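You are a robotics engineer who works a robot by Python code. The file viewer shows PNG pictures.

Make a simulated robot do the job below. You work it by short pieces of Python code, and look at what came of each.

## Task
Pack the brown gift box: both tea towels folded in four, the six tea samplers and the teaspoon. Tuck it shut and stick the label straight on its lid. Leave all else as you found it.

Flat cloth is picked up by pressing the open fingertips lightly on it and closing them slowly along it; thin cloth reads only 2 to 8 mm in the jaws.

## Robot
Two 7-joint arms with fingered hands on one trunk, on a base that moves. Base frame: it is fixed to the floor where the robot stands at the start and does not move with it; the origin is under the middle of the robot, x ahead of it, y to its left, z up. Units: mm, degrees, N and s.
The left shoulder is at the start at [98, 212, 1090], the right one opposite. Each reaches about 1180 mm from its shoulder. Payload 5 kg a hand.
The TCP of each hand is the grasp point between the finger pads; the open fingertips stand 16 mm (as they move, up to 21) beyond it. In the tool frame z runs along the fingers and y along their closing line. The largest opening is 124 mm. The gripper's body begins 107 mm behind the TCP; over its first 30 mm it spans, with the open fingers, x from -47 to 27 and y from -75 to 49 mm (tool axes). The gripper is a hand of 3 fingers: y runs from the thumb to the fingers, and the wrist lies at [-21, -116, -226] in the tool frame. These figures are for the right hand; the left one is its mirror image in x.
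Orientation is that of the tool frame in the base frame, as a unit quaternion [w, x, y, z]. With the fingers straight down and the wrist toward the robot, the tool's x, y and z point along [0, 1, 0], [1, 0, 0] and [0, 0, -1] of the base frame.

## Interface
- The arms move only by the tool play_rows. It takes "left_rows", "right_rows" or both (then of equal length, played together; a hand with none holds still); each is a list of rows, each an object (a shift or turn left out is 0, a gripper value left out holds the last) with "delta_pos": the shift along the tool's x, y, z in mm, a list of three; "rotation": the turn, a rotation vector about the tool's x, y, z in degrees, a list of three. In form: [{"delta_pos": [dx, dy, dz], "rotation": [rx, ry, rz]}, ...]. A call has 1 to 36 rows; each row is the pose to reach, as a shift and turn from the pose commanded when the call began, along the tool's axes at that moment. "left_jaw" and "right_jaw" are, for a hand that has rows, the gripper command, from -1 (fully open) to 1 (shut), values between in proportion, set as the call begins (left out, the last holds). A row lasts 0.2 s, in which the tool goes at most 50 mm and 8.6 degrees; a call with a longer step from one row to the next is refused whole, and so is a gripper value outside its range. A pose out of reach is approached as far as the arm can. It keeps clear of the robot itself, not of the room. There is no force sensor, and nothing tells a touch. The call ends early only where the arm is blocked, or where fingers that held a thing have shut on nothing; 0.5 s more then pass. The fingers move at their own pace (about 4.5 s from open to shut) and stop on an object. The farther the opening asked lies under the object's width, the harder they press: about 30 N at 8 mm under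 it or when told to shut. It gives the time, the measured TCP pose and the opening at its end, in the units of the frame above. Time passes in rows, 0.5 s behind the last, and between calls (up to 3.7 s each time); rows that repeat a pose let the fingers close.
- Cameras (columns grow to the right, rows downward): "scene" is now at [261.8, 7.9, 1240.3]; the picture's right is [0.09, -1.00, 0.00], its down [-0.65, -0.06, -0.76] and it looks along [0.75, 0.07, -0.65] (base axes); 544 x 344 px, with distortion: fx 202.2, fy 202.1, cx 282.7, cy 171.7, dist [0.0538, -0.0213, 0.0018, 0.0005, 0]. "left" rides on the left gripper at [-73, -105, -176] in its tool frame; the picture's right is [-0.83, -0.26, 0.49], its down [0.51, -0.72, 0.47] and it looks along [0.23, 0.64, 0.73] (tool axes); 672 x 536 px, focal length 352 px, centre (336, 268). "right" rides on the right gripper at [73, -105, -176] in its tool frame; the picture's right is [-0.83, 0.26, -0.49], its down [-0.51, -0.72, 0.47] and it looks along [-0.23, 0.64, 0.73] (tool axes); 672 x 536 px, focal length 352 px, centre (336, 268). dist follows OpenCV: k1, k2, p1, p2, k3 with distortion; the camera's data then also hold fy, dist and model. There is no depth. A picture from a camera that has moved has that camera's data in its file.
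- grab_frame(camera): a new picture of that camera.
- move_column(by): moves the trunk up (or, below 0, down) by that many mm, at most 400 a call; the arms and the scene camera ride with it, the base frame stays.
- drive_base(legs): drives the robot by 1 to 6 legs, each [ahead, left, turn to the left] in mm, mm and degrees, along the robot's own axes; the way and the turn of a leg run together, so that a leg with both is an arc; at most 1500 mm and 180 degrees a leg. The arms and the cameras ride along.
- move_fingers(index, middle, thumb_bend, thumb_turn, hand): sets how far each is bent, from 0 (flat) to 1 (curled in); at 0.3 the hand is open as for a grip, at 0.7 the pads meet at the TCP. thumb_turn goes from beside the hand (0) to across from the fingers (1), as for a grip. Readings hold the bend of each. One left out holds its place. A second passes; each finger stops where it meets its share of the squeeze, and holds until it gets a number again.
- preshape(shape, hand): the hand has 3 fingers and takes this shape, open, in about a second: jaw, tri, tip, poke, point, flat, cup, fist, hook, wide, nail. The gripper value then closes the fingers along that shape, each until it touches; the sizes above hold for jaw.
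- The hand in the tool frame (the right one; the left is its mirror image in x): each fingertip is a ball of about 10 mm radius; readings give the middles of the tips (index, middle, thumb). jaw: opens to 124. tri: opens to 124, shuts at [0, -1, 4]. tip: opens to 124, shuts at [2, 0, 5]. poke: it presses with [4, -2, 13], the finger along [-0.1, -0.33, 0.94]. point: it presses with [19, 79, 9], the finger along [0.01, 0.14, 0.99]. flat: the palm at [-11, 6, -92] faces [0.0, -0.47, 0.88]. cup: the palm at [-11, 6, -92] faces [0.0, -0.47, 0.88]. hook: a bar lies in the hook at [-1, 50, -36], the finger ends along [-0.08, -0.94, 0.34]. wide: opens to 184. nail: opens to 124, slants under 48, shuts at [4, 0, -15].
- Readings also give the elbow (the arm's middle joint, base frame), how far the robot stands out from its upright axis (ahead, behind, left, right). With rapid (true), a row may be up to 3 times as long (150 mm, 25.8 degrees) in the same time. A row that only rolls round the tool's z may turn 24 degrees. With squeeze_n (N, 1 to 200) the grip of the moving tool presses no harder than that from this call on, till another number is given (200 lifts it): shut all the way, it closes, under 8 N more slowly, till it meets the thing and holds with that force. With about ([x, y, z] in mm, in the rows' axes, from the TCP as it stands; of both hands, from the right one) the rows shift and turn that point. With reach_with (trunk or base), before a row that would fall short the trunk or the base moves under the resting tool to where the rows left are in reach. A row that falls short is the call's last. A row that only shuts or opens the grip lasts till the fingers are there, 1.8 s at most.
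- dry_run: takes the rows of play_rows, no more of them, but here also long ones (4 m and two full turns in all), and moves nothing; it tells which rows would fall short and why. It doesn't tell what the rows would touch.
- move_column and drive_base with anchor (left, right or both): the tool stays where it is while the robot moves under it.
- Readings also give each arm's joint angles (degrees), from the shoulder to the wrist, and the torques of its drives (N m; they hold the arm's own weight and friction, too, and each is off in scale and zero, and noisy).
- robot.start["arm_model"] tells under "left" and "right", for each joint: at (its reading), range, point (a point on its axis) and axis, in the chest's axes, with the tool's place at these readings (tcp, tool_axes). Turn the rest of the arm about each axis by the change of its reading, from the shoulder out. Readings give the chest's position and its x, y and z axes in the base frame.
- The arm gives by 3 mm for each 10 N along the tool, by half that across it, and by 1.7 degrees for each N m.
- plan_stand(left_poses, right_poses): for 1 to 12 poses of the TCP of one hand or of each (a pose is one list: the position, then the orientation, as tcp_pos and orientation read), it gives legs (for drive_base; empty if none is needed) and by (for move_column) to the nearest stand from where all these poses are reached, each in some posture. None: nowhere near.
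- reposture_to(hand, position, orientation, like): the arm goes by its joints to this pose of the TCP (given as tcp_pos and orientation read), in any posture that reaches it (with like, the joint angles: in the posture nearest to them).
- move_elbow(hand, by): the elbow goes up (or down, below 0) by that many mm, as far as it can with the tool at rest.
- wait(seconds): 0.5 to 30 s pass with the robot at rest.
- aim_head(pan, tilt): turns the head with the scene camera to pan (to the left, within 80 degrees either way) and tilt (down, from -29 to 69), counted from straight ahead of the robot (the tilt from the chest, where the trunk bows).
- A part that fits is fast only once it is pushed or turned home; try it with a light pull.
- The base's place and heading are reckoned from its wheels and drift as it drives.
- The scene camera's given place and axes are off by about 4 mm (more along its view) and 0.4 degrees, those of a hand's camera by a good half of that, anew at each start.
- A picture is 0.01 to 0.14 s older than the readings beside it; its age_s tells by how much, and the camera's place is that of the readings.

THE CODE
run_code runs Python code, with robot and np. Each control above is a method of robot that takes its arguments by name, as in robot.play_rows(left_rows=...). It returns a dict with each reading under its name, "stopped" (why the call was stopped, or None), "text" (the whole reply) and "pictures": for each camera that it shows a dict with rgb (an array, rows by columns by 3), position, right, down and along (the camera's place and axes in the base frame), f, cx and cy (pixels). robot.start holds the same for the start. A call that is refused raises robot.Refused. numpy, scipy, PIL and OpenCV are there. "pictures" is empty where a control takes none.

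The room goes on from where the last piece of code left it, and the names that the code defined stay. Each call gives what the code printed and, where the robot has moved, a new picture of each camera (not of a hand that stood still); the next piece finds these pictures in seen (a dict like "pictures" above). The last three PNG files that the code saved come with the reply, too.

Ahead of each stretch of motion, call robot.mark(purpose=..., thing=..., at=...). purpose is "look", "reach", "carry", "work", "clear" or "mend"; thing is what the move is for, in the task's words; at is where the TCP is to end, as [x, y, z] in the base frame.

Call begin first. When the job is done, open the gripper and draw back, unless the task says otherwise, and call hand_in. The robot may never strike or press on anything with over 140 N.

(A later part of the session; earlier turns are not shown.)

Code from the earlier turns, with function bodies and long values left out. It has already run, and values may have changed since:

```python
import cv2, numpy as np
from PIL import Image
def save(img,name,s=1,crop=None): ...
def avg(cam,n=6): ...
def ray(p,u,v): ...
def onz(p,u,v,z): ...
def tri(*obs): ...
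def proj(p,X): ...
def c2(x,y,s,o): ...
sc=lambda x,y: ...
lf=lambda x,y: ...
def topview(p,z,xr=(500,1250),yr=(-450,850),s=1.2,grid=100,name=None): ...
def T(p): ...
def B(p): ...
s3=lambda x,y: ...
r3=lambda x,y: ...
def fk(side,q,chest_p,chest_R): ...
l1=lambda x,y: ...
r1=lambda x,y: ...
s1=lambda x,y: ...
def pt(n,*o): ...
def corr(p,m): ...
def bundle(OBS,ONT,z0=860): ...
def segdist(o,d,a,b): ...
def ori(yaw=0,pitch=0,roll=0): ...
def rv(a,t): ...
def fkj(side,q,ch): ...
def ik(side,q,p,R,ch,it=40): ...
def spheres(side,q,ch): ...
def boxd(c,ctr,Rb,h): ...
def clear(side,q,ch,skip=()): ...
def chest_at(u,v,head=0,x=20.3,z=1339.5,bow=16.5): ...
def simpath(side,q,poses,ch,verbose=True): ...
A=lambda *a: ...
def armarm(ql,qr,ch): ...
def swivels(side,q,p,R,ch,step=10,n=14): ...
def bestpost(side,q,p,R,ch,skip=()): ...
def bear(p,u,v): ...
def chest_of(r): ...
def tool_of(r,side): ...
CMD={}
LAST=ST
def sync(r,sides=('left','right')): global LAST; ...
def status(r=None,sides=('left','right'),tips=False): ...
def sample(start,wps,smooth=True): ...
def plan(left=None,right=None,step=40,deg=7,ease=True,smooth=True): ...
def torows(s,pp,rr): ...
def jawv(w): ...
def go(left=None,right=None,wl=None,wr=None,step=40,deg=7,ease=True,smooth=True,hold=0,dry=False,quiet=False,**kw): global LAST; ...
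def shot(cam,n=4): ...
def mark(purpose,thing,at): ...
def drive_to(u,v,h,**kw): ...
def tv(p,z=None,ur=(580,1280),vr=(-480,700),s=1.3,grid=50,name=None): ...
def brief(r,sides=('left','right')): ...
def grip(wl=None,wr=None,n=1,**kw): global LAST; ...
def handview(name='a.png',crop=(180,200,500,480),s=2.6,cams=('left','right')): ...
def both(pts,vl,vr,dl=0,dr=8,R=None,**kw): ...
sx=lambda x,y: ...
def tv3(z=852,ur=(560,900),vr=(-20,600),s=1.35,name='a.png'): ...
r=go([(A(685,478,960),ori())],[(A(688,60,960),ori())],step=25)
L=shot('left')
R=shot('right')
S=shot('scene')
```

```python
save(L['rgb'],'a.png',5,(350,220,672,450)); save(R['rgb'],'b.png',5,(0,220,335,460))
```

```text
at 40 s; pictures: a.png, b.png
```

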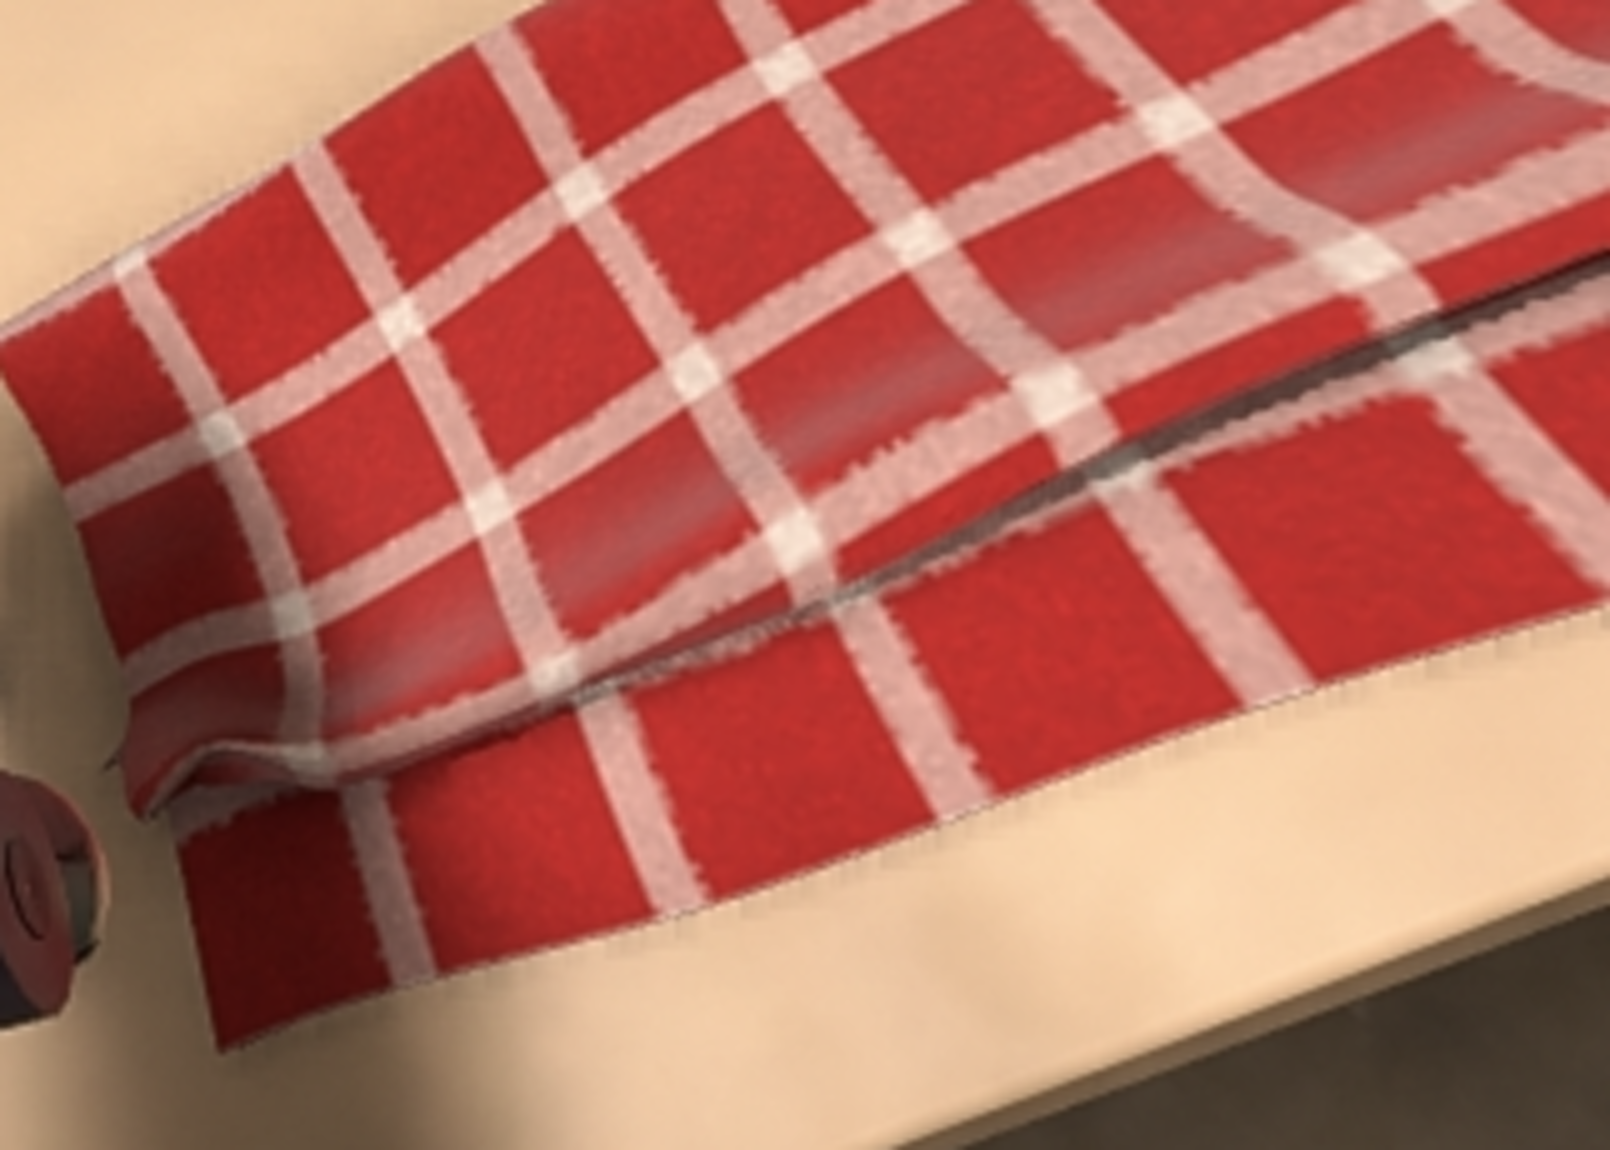

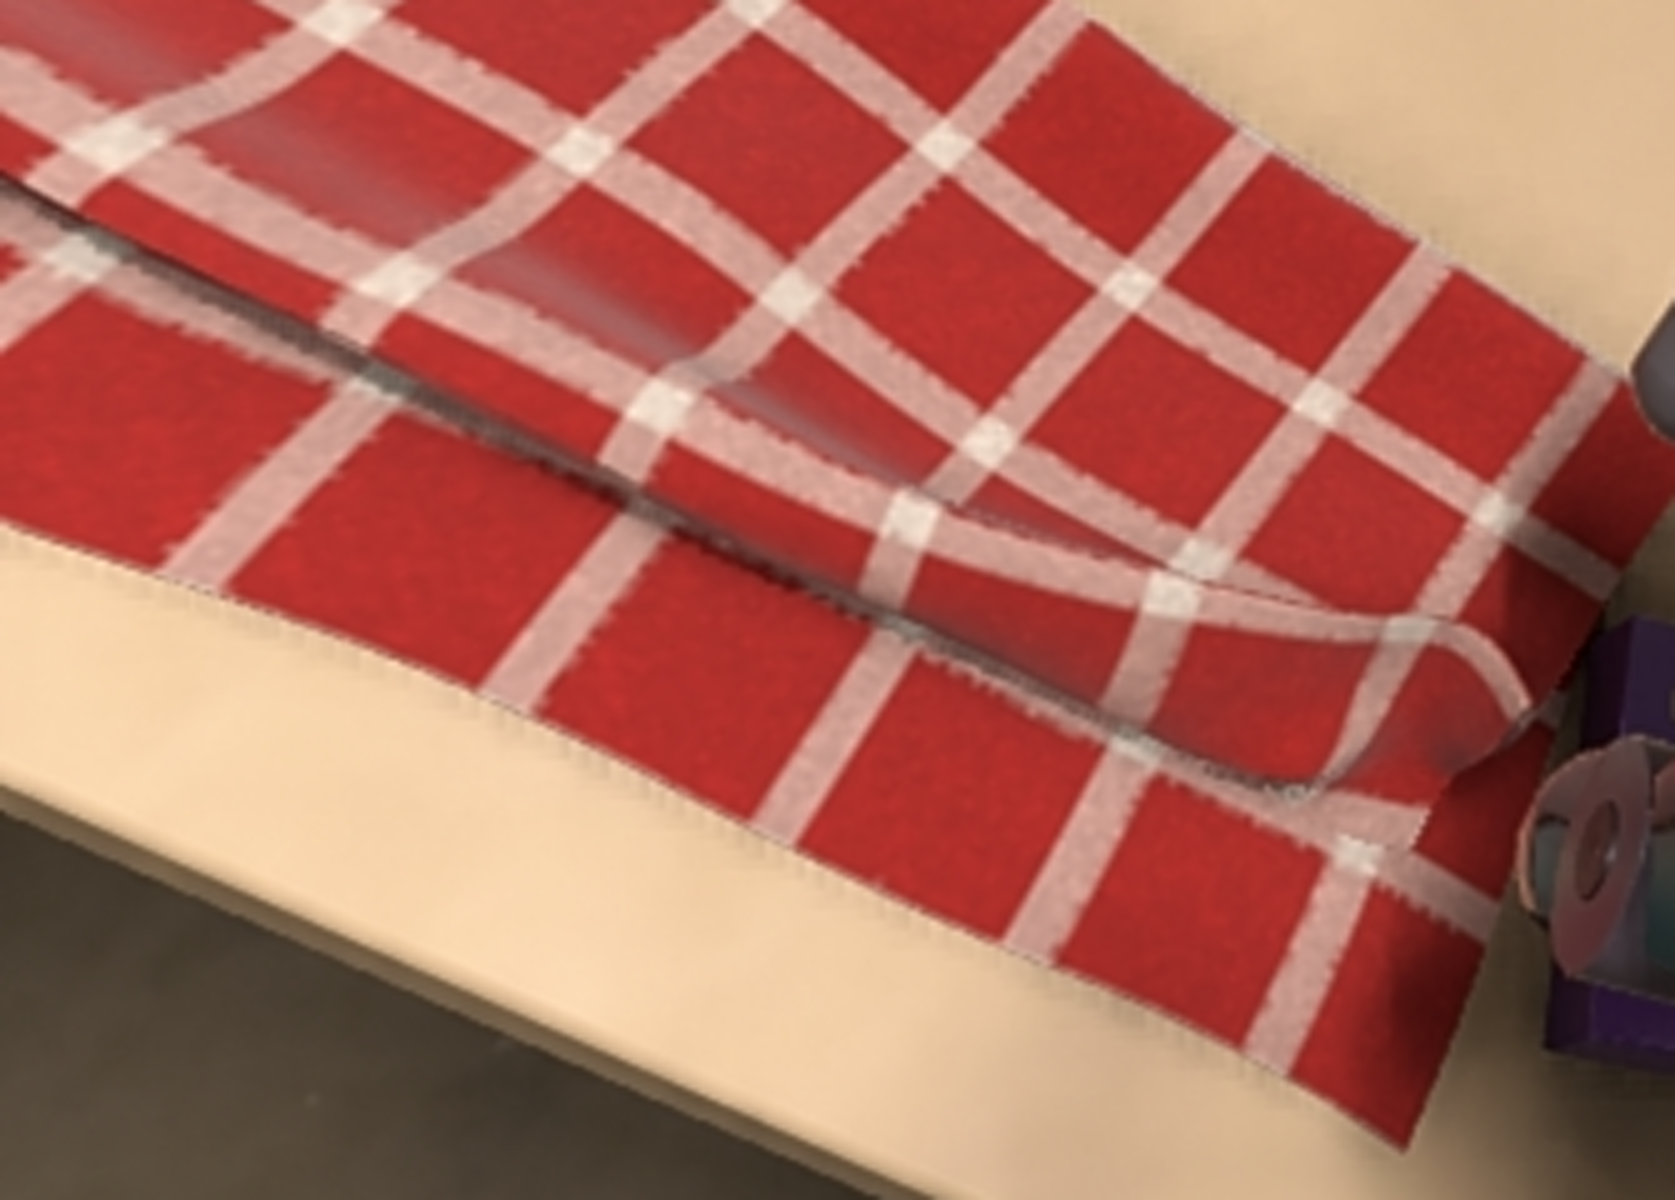

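```python
print('NL',T(onz(L,*c2(219,1051,5,(350,220)),852)),'NR',T(onz(R,*c2(1408,1150,5,(0,220)),852)))
ch=chest_of(LAST)
ql=simpath('left',LAST['left_joint angles'],[(A(662,464,930),ori(-93)),(A(662,464,865),ori(-93)),(A(640,450,1180),ori(-70)),(A(815,450,1020),ori(-60)),(A(660,450,875),ori(-85))],ch)
qr=simpath('right',LAST['right_joint angles'],[(A(650,66,930),ori(78)),(A(650,66,865),ori(78)),(A(640,85,1180),ori(65)),(A(815,85,1020),ori(55)),(A(660,85,875),ori(80))],ch)
go([(A(662,464,920),ori(-93))],[(A(650,66,920),ori(78))],dry=True)
```

```text
NL [656.5 495.6 852. ] NR [640.5  35.6 852. ]
left [662. 464. 930.] err 0 q [ 46.  61. -28.  91. 102. -92. -86.] elb [ 247.  585. 1136.] {'fence': (55, 'elbow'), 'table': (133, 'knuckle'), 'disp': (356, 'knuckle')}
left [662. 464. 865.] err 0 q [ 43.  59. -30.  87. 100. -89. -90.] elb [ 247.  574. 1113.] {'fence': (61, 'fore'), 'table': (68, 'knuckle'), 'disp': (348, 'knuckle')}
left [ 640.  450. 1180.] err 0 q [ 55.  73. -18. 105. 112. -91. -50.] elb [ 216.  622. 1233.] {'fence': (18, 'elbow'), 'table': (383, 'knuckle'), 'disp': (479, 'knuckle')}
left [ 815.  450. 1020.] err 0 q [ 62.  52. -30.  83.  91. -84. -54.] elb [ 345.  556. 1140.] {'fence': (79, 'fore'), 'table': (223, 'knuckle'), 'disp': (254, 'knuckle')}
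left [660. 450. 875.] err 0 q [ 41.  61. -29.  92. 100. -83. -82.] elb [ 229.  582. 1122.] {'fence': (58, 'elbow'), 'table': (78, 'knuckle'), 'disp': (343, 'knuckle')}
right [650.  66. 930.] err 0 q [ 119.   31. -129.  124. -132.   26. -132.] elb [ 679. -419. 1402.] {'sign': (70, 'wrist'), 'table': (133, 'knuckle'), 'bfront': (235, 'wrist')}
right [650.  66. 865.] err 0 q [ 110.   31. -128.  120. -139.   26. -131.] elb [ 685. -417. 1339.] {'sign': (39, 'wrist'), 'table': (68, 'knuckle'), 'bfront': (209, 'wrist')}
right [ 640.   85. 1180.] err 0 q [ 145.   32. -120.  130.  -99.   35. -131.] elb [ 604. -437. 1579.] {'sign': (212, 'thumb'), 'table': (383, 'knuckle'), 'bfront': (390, 'knuckle')}
right [ 815.   85. 1020.] err 0 q [ 127.   28. -127.  109. -113.   29. -129.] elb [ 672. -395. 1466.] {'sign': (56, 'wrist'), 'bfront': (192, 'thumb'), 'bleft': (192, 'thumb')}
right [660.  85. 875.] err 0 q [ 113.   28. -129.  117. -135.   23. -134.] elb [ 692. -392. 1358.] {'sign': (42, 'wrist'), 'table': (78, 'knuckle'), 'bfront': (208, 'wrist')}
15 rows: every row is in reach
at 40 s; pictures: scene
```

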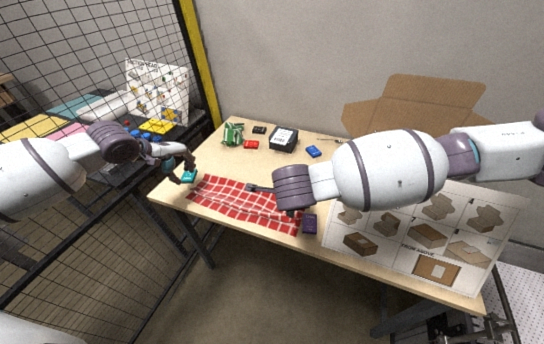

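```python
mark('mend','red tea towel',[662,464,865])
r=go([(A(664,466,925),ori(-75)),(A(662,464,878),ori(-93))],[(A(654,66,925),ori(64)),(A(650,66,878),ori(78))],wl=30,wr=30,step=25,deg=7.5); brief(r)
L=shot('left'); R=shot('right'); S=shot('scene')
def tipsT(side,r=None):
    r=r or LAST; p,Rm=tool_of(r,side); return np.array([p+Rm@np.array(t) for t in r[side+'_fingertips']])
def overlay(p,pts,rad=3,col=(0,255,0)):
    q=dict(p); im=p['rgb'].copy()
    for x,y in proj(p,B(np.array(pts))): cv2.circle(im,(int(round(x)),int(round(y))),rad,col,1)
    q['rgb']=im; return q
def foot(side,z):
    t=tipsT(side); t[:,2]=z; return t
print(tipsT('left'),tipsT('right'))
a=overlay(L,foot('left',852)); b=overlay(R,foot('right',852))
Image.fromarray(np.hstack([cv2.resize(x['rgb'][220:470,200:470],None,fx=3,fy=3,interpolation=cv2.INTER_CUBIC) for x in (a,b)])).save('a.png')
```

```text
t 42.9 stopped None base [163.0, -26.1, 20.4] chest [ 178.2  -56.7 1339.6]
left tcp [662.3 463.4 878. ] err [ 0.3 -0.6  0. ] [-0.1  0.   0.1] w 28.8 elb [ 247.5  574.  1114.9] q [ 43.  59. -29.  88. 100. -90. -89.] {'fence': (61, 'fore'), 'disp': (348, 'knuckle'), 'sign': (455, 'knuckle')}
right tcp [649.5  66.2 879.2] err [-0.5  0.2  1.2] [-0.1 -0.1  0. ] w 31.4 elb [ 679.3 -432.1 1328.2] q [ 109.   33. -124.  120. -135.   29. -137.] {'sign': (46, 'wrist'), 'bfront': (215, 'wrist'), 'bleft': (215, 'wrist')}
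left cmd [662. 464. 878.] err [ 0.3 -0.6  0. ] [-0.1  0.   0.1] w 28.8 [[-8.2, 23.9, 5.3], [16.7, 25.3, 4.7], [-0.1, -26.3, 3.8]] [23.95, 28.43, 15.15, 6.04, 0.77, -0.6, 0.05]
right cmd [650.  66. 878.] err [-0.5  0.2  1.2] [-0.1 -0.1  0. ] w 31.4 [[7.6, 24.9, 4.3], [-16.3, 25.7, 5.1], [0.0, -25.8, 3.7]] [35.09, 0.42, 15.01, 2.19, -0.23, -1.41, 0.08]
[[652.9 439.9 872.7]
 [677.7 437.2 873.3]
 [663.5 489.6 874.1]] [[647.3  92.2 874.8]
 [670.8  88.  874.1]
 [644.2  41.  875.6]]
at 43 s; pictures: scene, right, left, a.png
```

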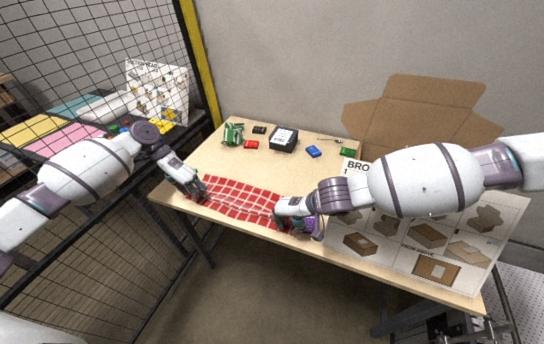

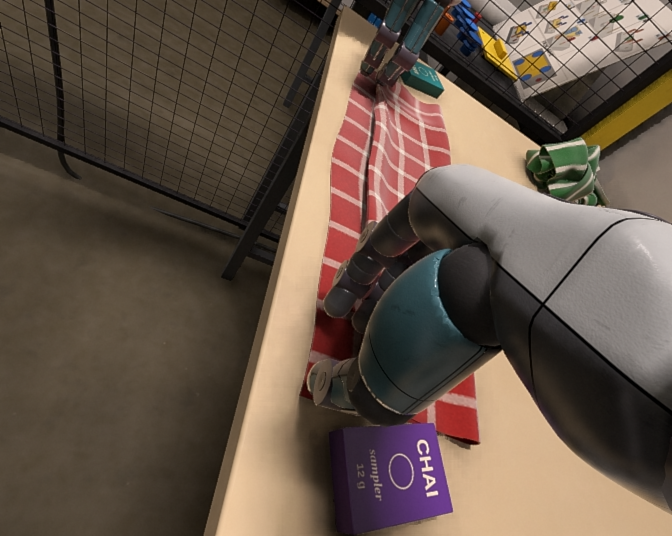

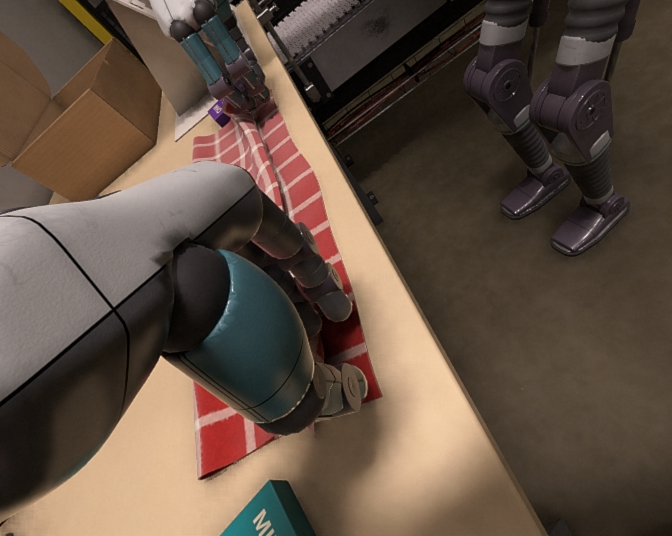

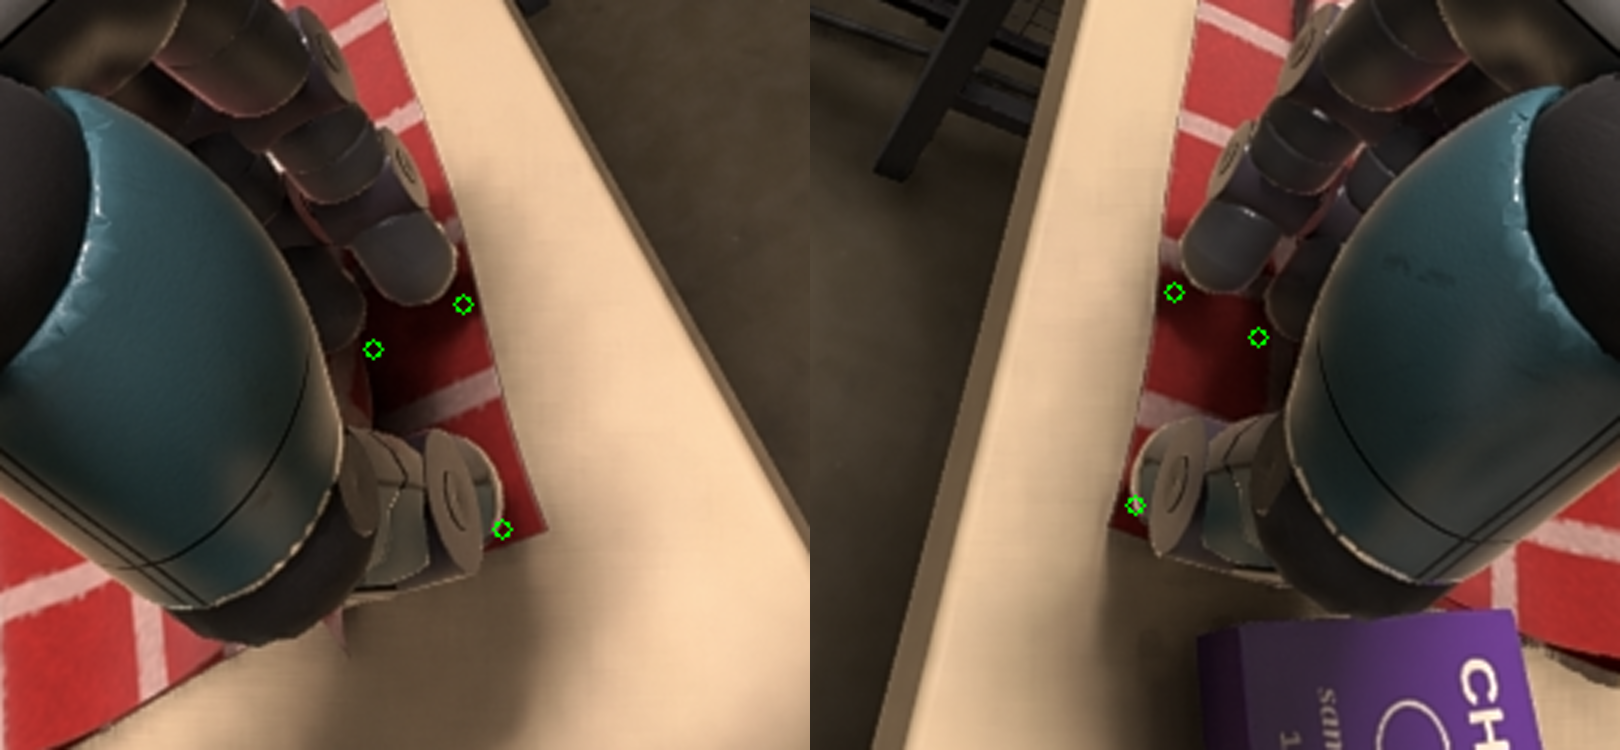

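```python
def rel(side,d=(0,0,0),w=(0,0,0)):
    p,Rm=CMD[side]; return (p+Rm@np.array(d,float)+np.array(w,float),Rm)
r=go([(A(662,463,864),ori(-93))],[(A(651,66,864),ori(78))],step=8,quiet=True); brief(r)
r=go([rel('left',(0,17,0))],[rel('right',(0,17,0))],wl=0,wr=0,step=3.5,ease=False,hold=3,quiet=True); brief(r)
handview()
```

```text
left cmd [662. 463. 864.] err [ 0.3 -0.2  3.4] [-0.  -0.1  0.2] w 29.3 [[-8.0, 23.2, 5.1], [16.2, 24.4, 4.8], [-0.1, -26.3, 3.8]] [19.41, 26.88, 11.98, 5.49, 0.15, -0.59, -0.06]
right cmd [651.  66. 864.] err [-1.2  0.1  1.9] [-0.1 -0.1 -0.1] w 31.5 [[7.6, 24.9, 4.3], [-16.3, 25.7, 5.1], [0.0, -25.8, 3.7]] [33.49, 1.31, 13.98, 3.33, -0.02, -1.14, 0.1]
left cmd [661.1 446.  864. ] err [ 0.  -0.3  4. ] [ 0.2 -0.1  0.2] w 0.0 [[-9.1, 1.7, 5.2], [14.6, 4.4, 4.9], [1.4, -13.6, 4.0]] [19.8, 26.14, 11.98, 5.02, 0.17, -0.48, -0.03]
right cmd [654.5  82.6 864. ] err [-1.6  0.1  3. ] [-0.2 -0.1 -0.1] w 0.0 [[9.2, 5.6, 5.4], [-15.7, 3.3, 5.4], [-0.7, -7.4, 4.7]] [32.53, 1.01, 13.94, 1.71, -0.14, -1.28, 0.07]
at 47 s; pictures: scene, right, left, a.png
```

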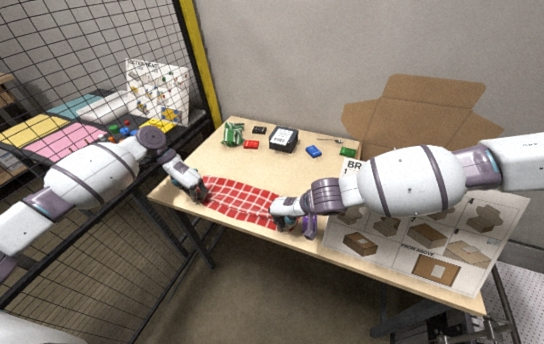

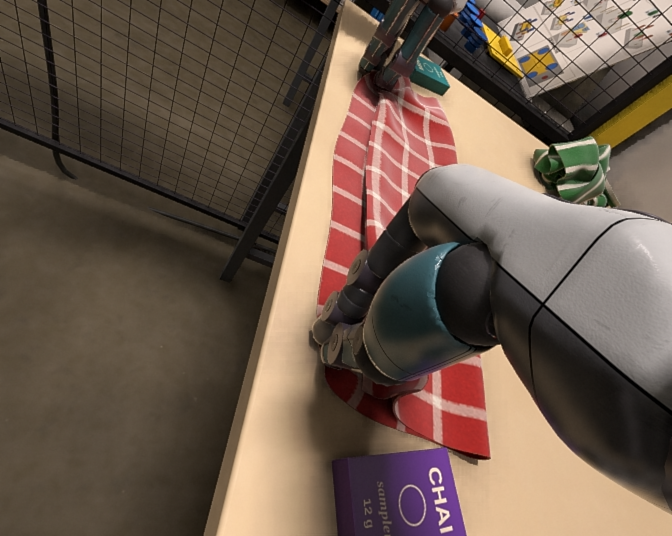

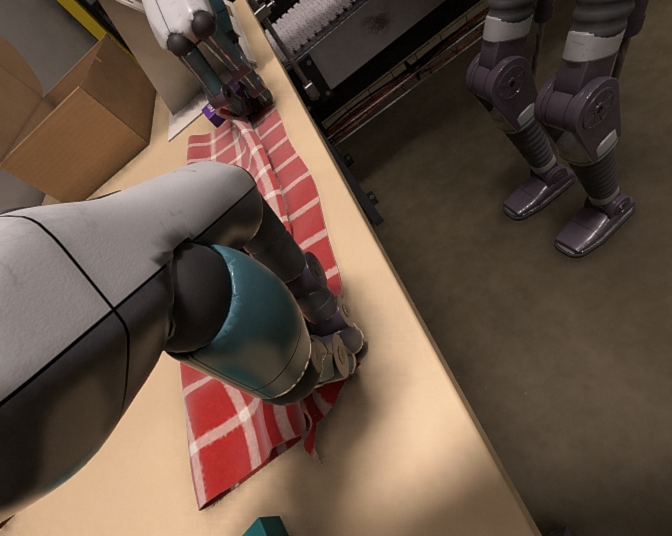

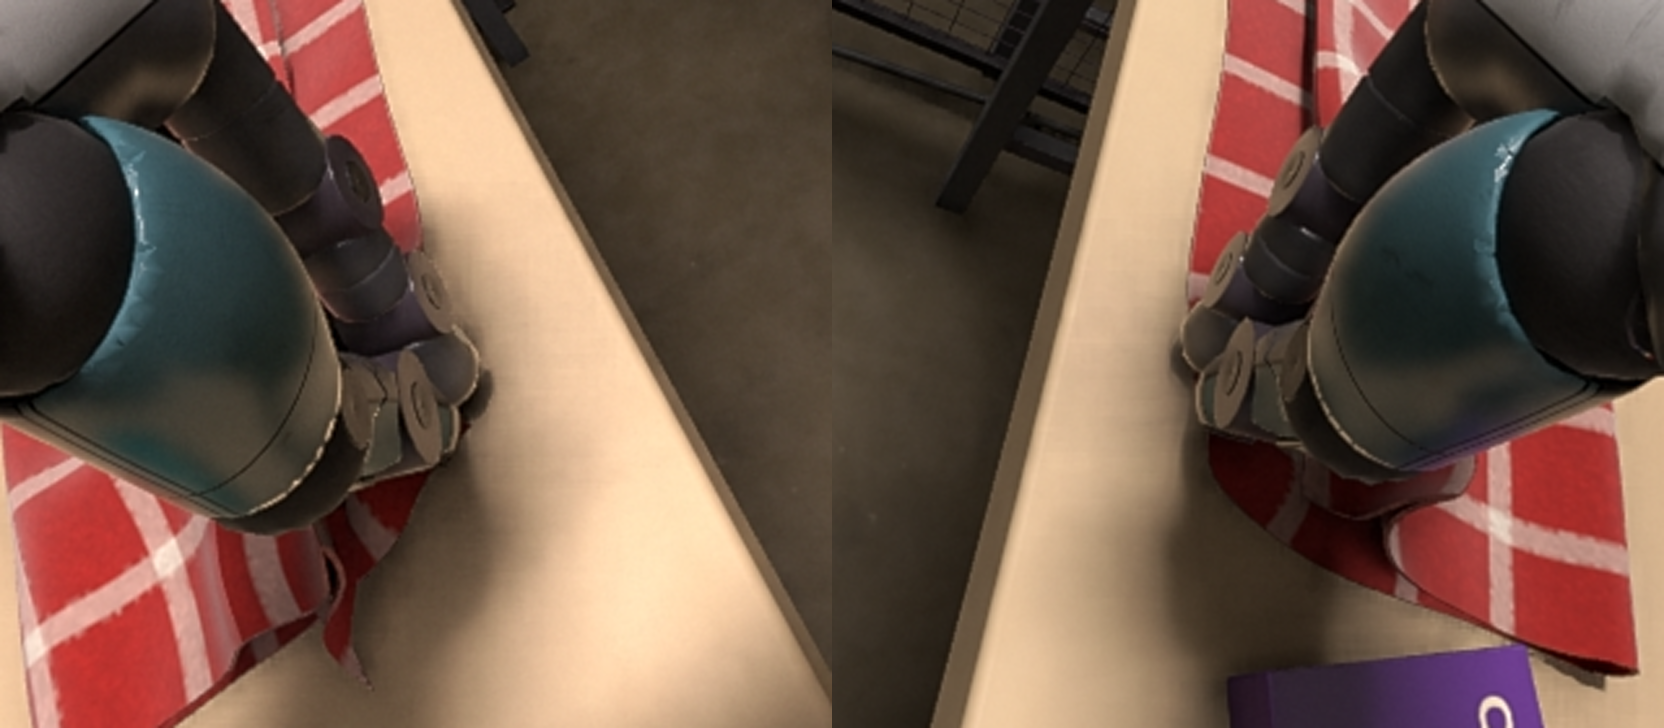

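```python
mark('mend','red tea towel',[640,450,1195])
r=go([(A(661,446,900),ori(-93)),(A(645,450,1060),ori(-82)),(A(636,451,1195),ori(-70))],[(A(655,83,900),ori(78)),(A(648,87,1060),ori(74)),(A(642,88,1195),ori(68))],step=25)
L=shot('left'); R=shot('right'); S=shot('scene'); save(S['rgb'],'a.png',5,(120,100,360,260))
```

```text
t 50.0 stopped None base [162.9, -26.1, 20.4] chest [ 178.2  -56.7 1339.4]
left tcp [ 635.6  451.1 1194.4] err [-0.4  0.1 -0.6] [ 0.2 -0.1  0.1] w 0.0 elb [ 215.4  622.5 1239.1] q [ 56.  73. -18. 105. 112. -92. -50.] {'fence': (17, 'elbow'), 'sign': (489, 'knuckle'), 'disp': (492, 'knuckle')}
right tcp [ 640.9   87.6 1196.2] err [-1.1 -0.4  1.2] [0.4 0.  0.1] w 0.0 elb [ 612.2 -451.3 1554. ] q [ 141.   35. -114.  129.  -94.   39. -140.] {'sign': (221, 'thumb'), 'bfront': (401, 'thumb'), 'bleft': (401, 'thumb')}
at 52 s; pictures: scene, right, left, a.png
```

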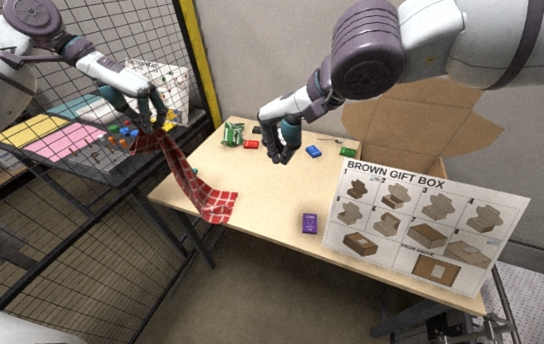

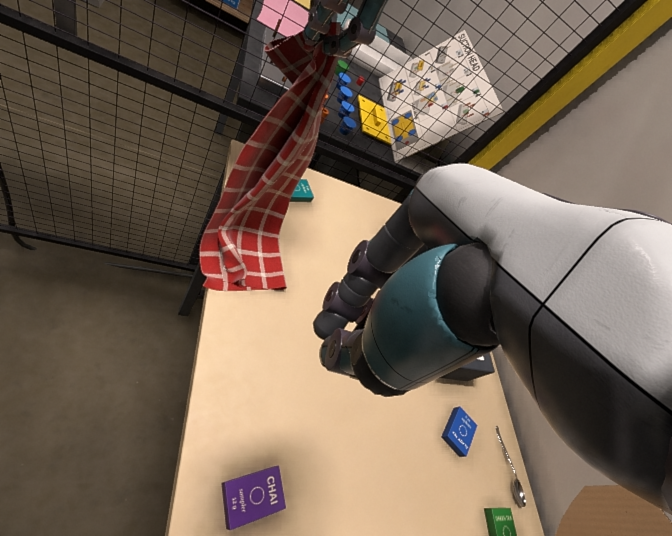

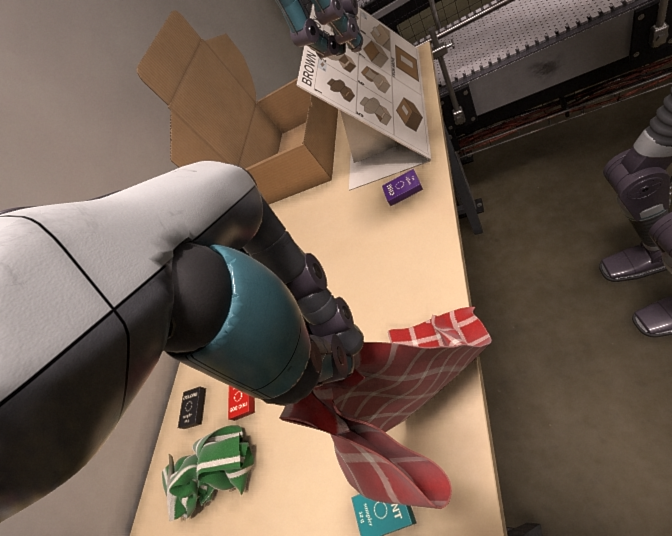

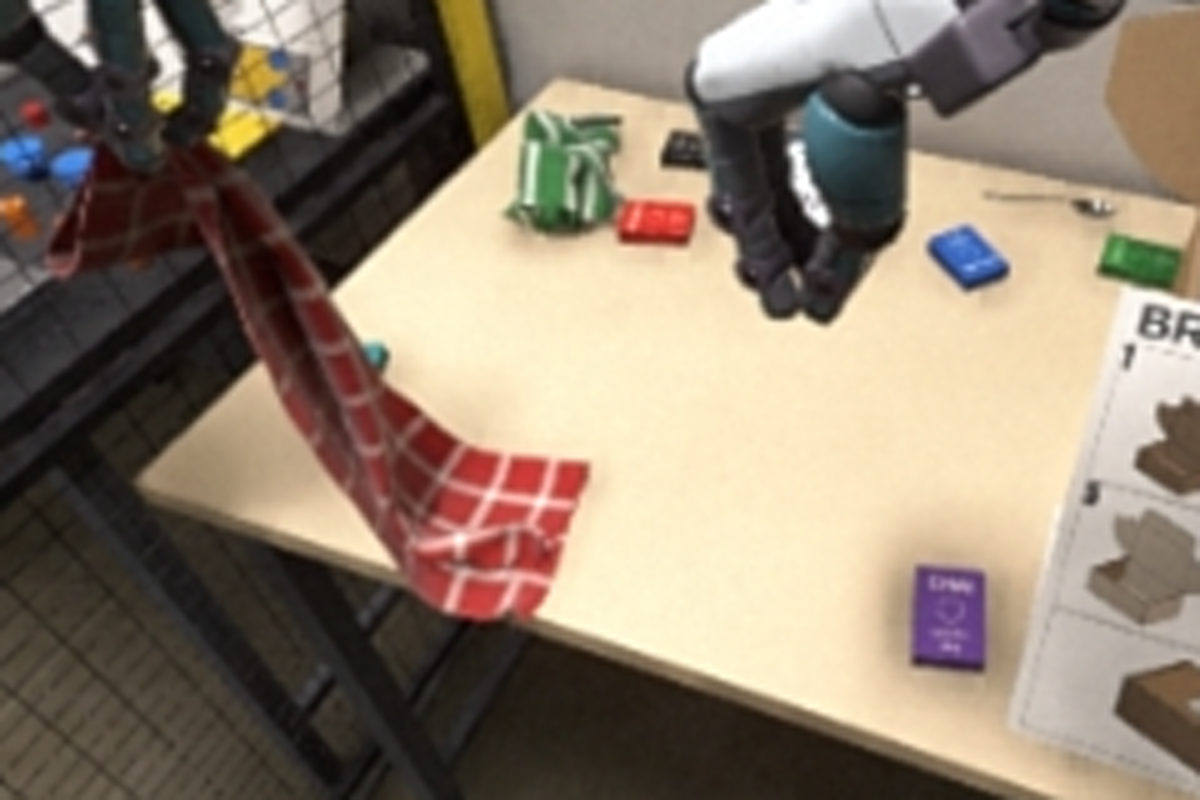

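```python
save(R['rgb'],'a.png',4.5,(170,0,420,310)); save(L['rgb'],'b.png',5,(260,280,520,530)); brief(LAST)
```

```text
left cmd [ 636.  451. 1195.] err [-0.4  0.1 -0.6] [ 0.2 -0.1  0.1] w 0.0 [[-9.5, -2.3, 3.3], [16.1, 6.0, 4.9], [2.8, -10.5, 3.4]] [20.65, 26.52, 16.48, 1.92, 0.7, 0.38, 0.01]
right cmd [ 642.   88. 1195.] err [-1.1 -0.4  1.2] [0.4 0.  0.1] w 0.0 [[8.7, 6.5, 5.2], [-16.0, 4.4, 4.3], [-1.5, -7.3, 3.6]] [30.33, -1.7, 15.14, -6.54, -0.14, -1.49, 0.16]
at 52 s; pictures: a.png, b.png
```

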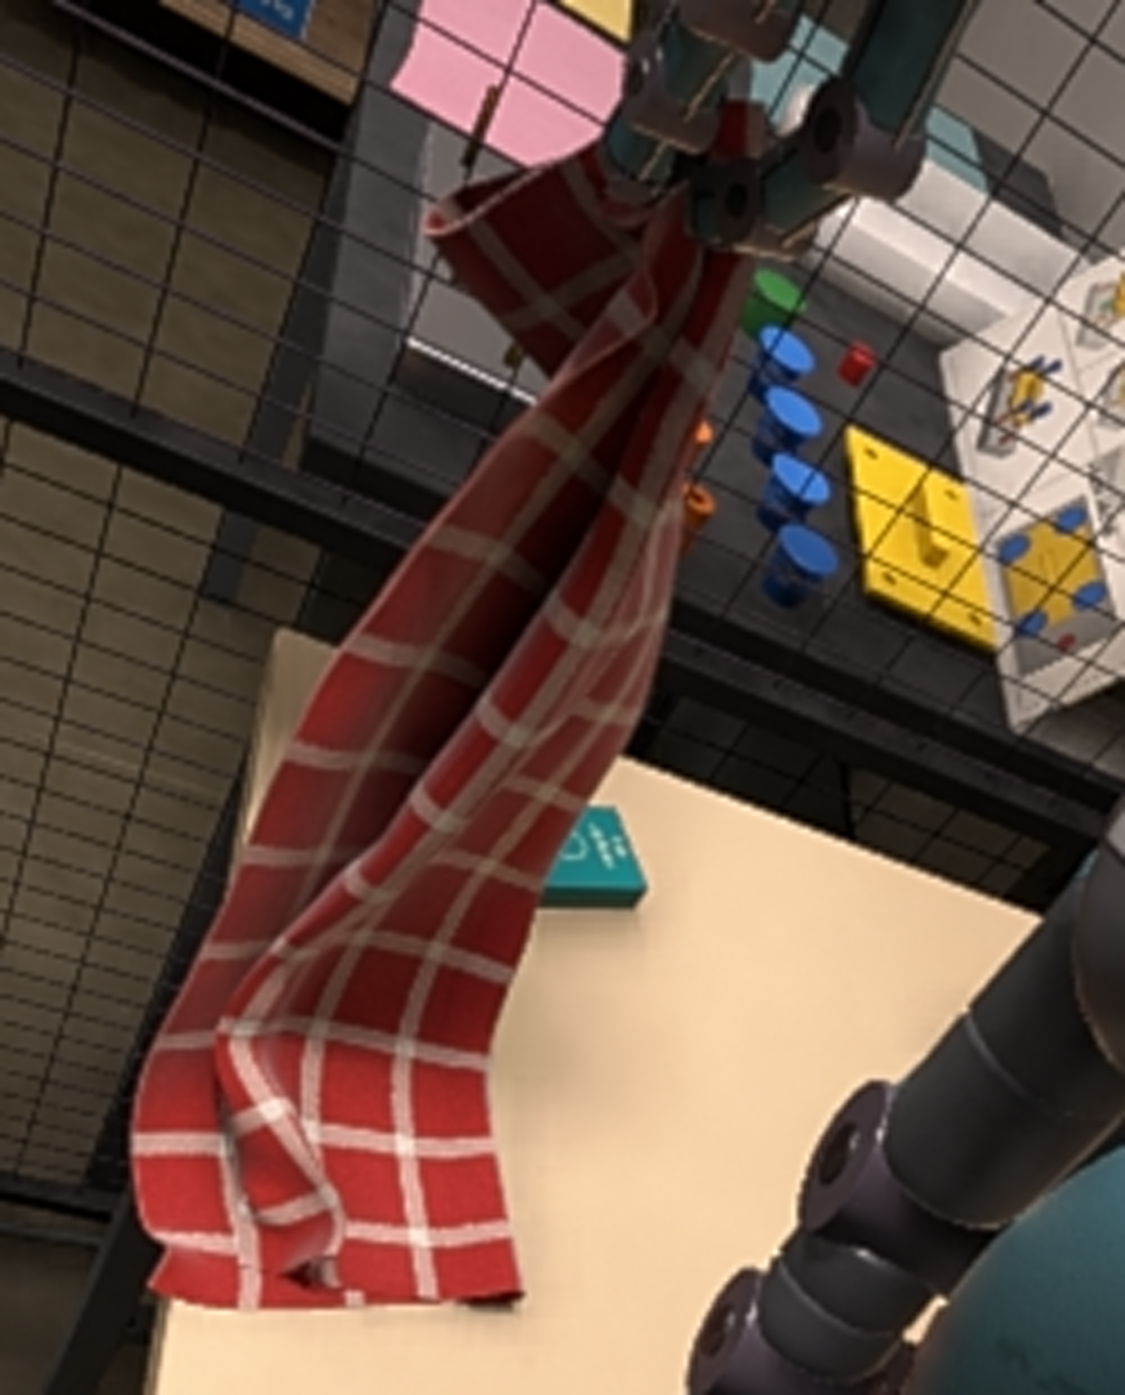

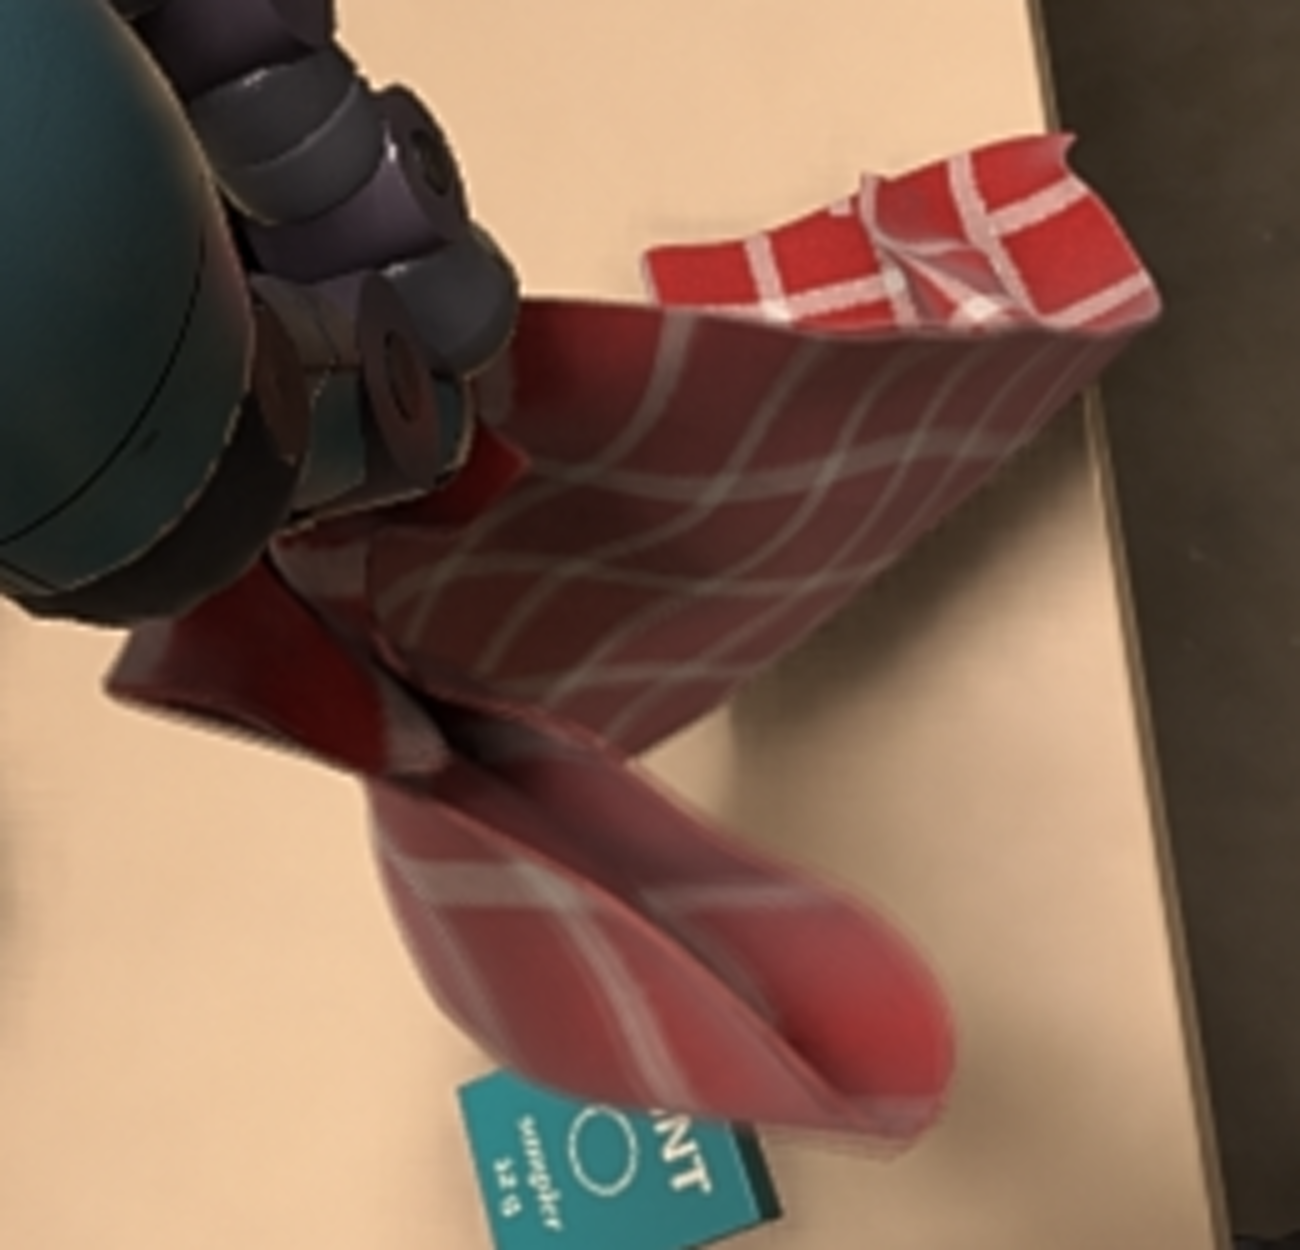

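```python
print(LAST['left_bend'])
r=robot.move_fingers(middle=0.45,hand='left'); LAST=r; brief(r,['left']); print(r['left_bend'])
L=shot('left'); R=shot('right'); S=shot('scene'); save(S['rgb'],'a.png',5,(120,100,360,260)); save(R['rgb'],'b.png',3.5,(150,0,420,310))
```

```text
[0.71, 0.71, 0.7, 1.0]
left cmd [ 636.  451. 1195.] err [0.  0.2 0.5] [ 0.2 -0.2 -0. ] w 2.2 [[-8.1, -4.6, 1.8], [15.8, 44.2, 5.2], [6.4, 4.6, -1.2]] [20.81, 26.87, 15.64, 1.54, 0.63, 0.22, 0.02]
[0.72, 0.48, 0.74, 1.0]
at 58 s; pictures: scene, a.png, b.png
```

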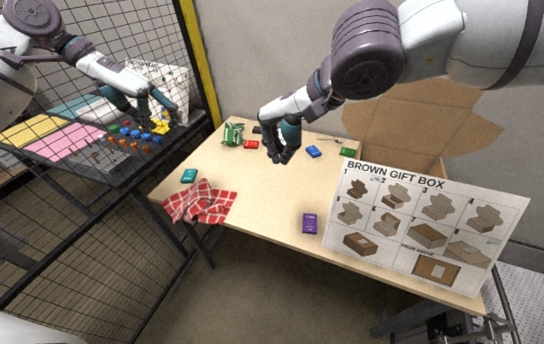

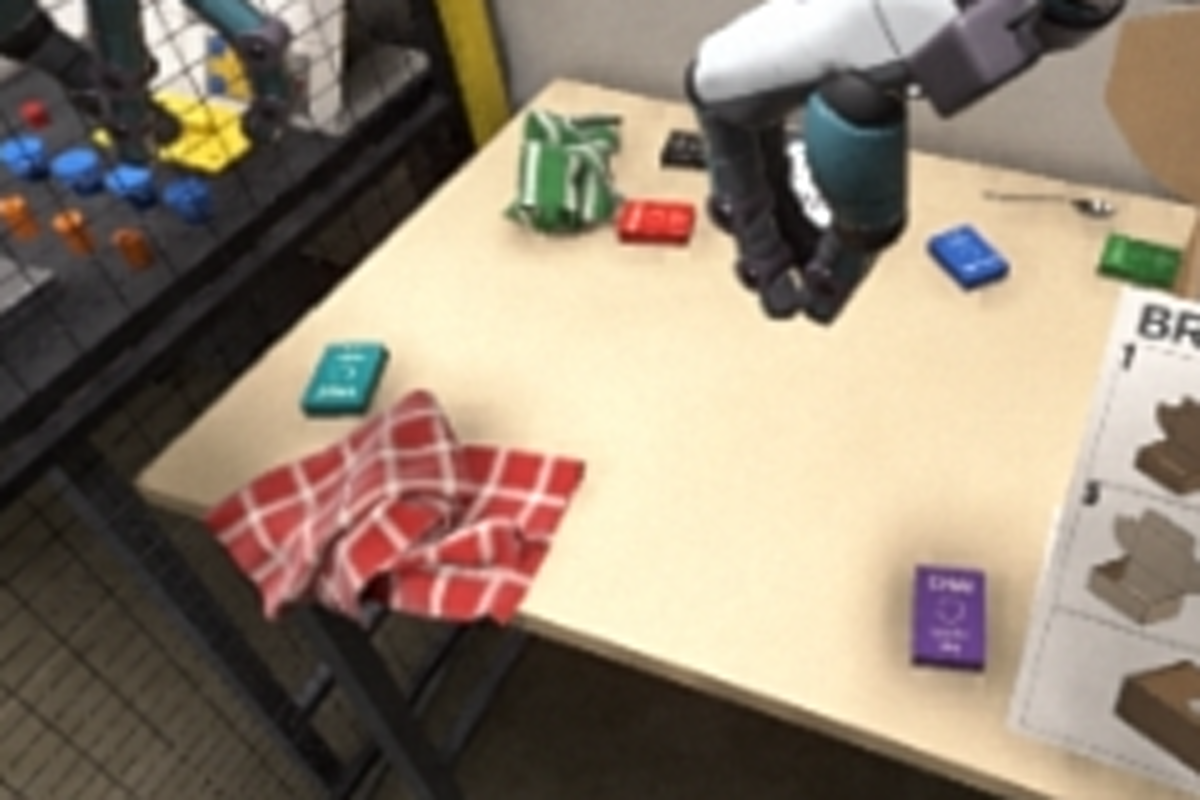

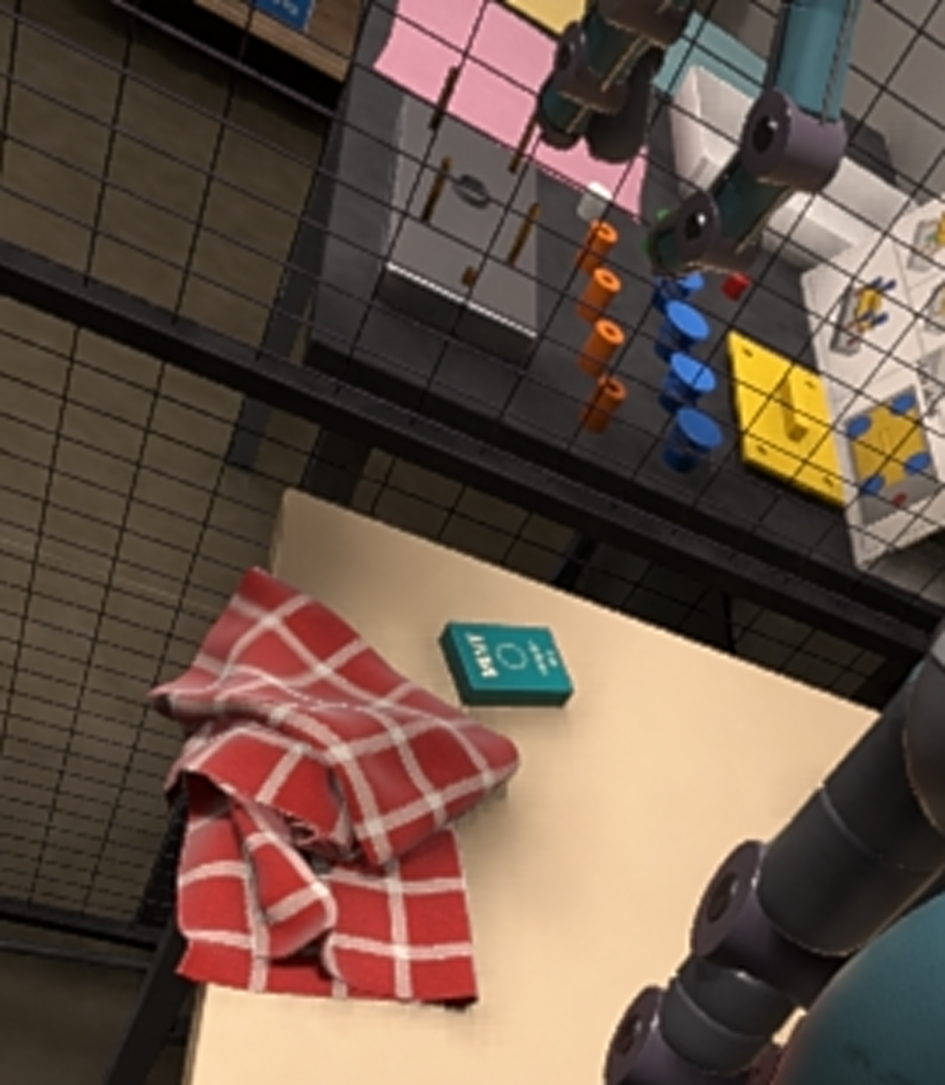

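```python
save(L['rgb'],'a.png',4,(300,260,672,536)); 
a=tv(L,856,ur=(500,800),vr=(230,630),s=2.1); b=tv(R,856,ur=(500,800),vr=(230,630),s=2.1)
Image.fromarray(np.hstack([a,b])).save('b.png')
```

```text
at 58 s; pictures: a.png, b.png
```

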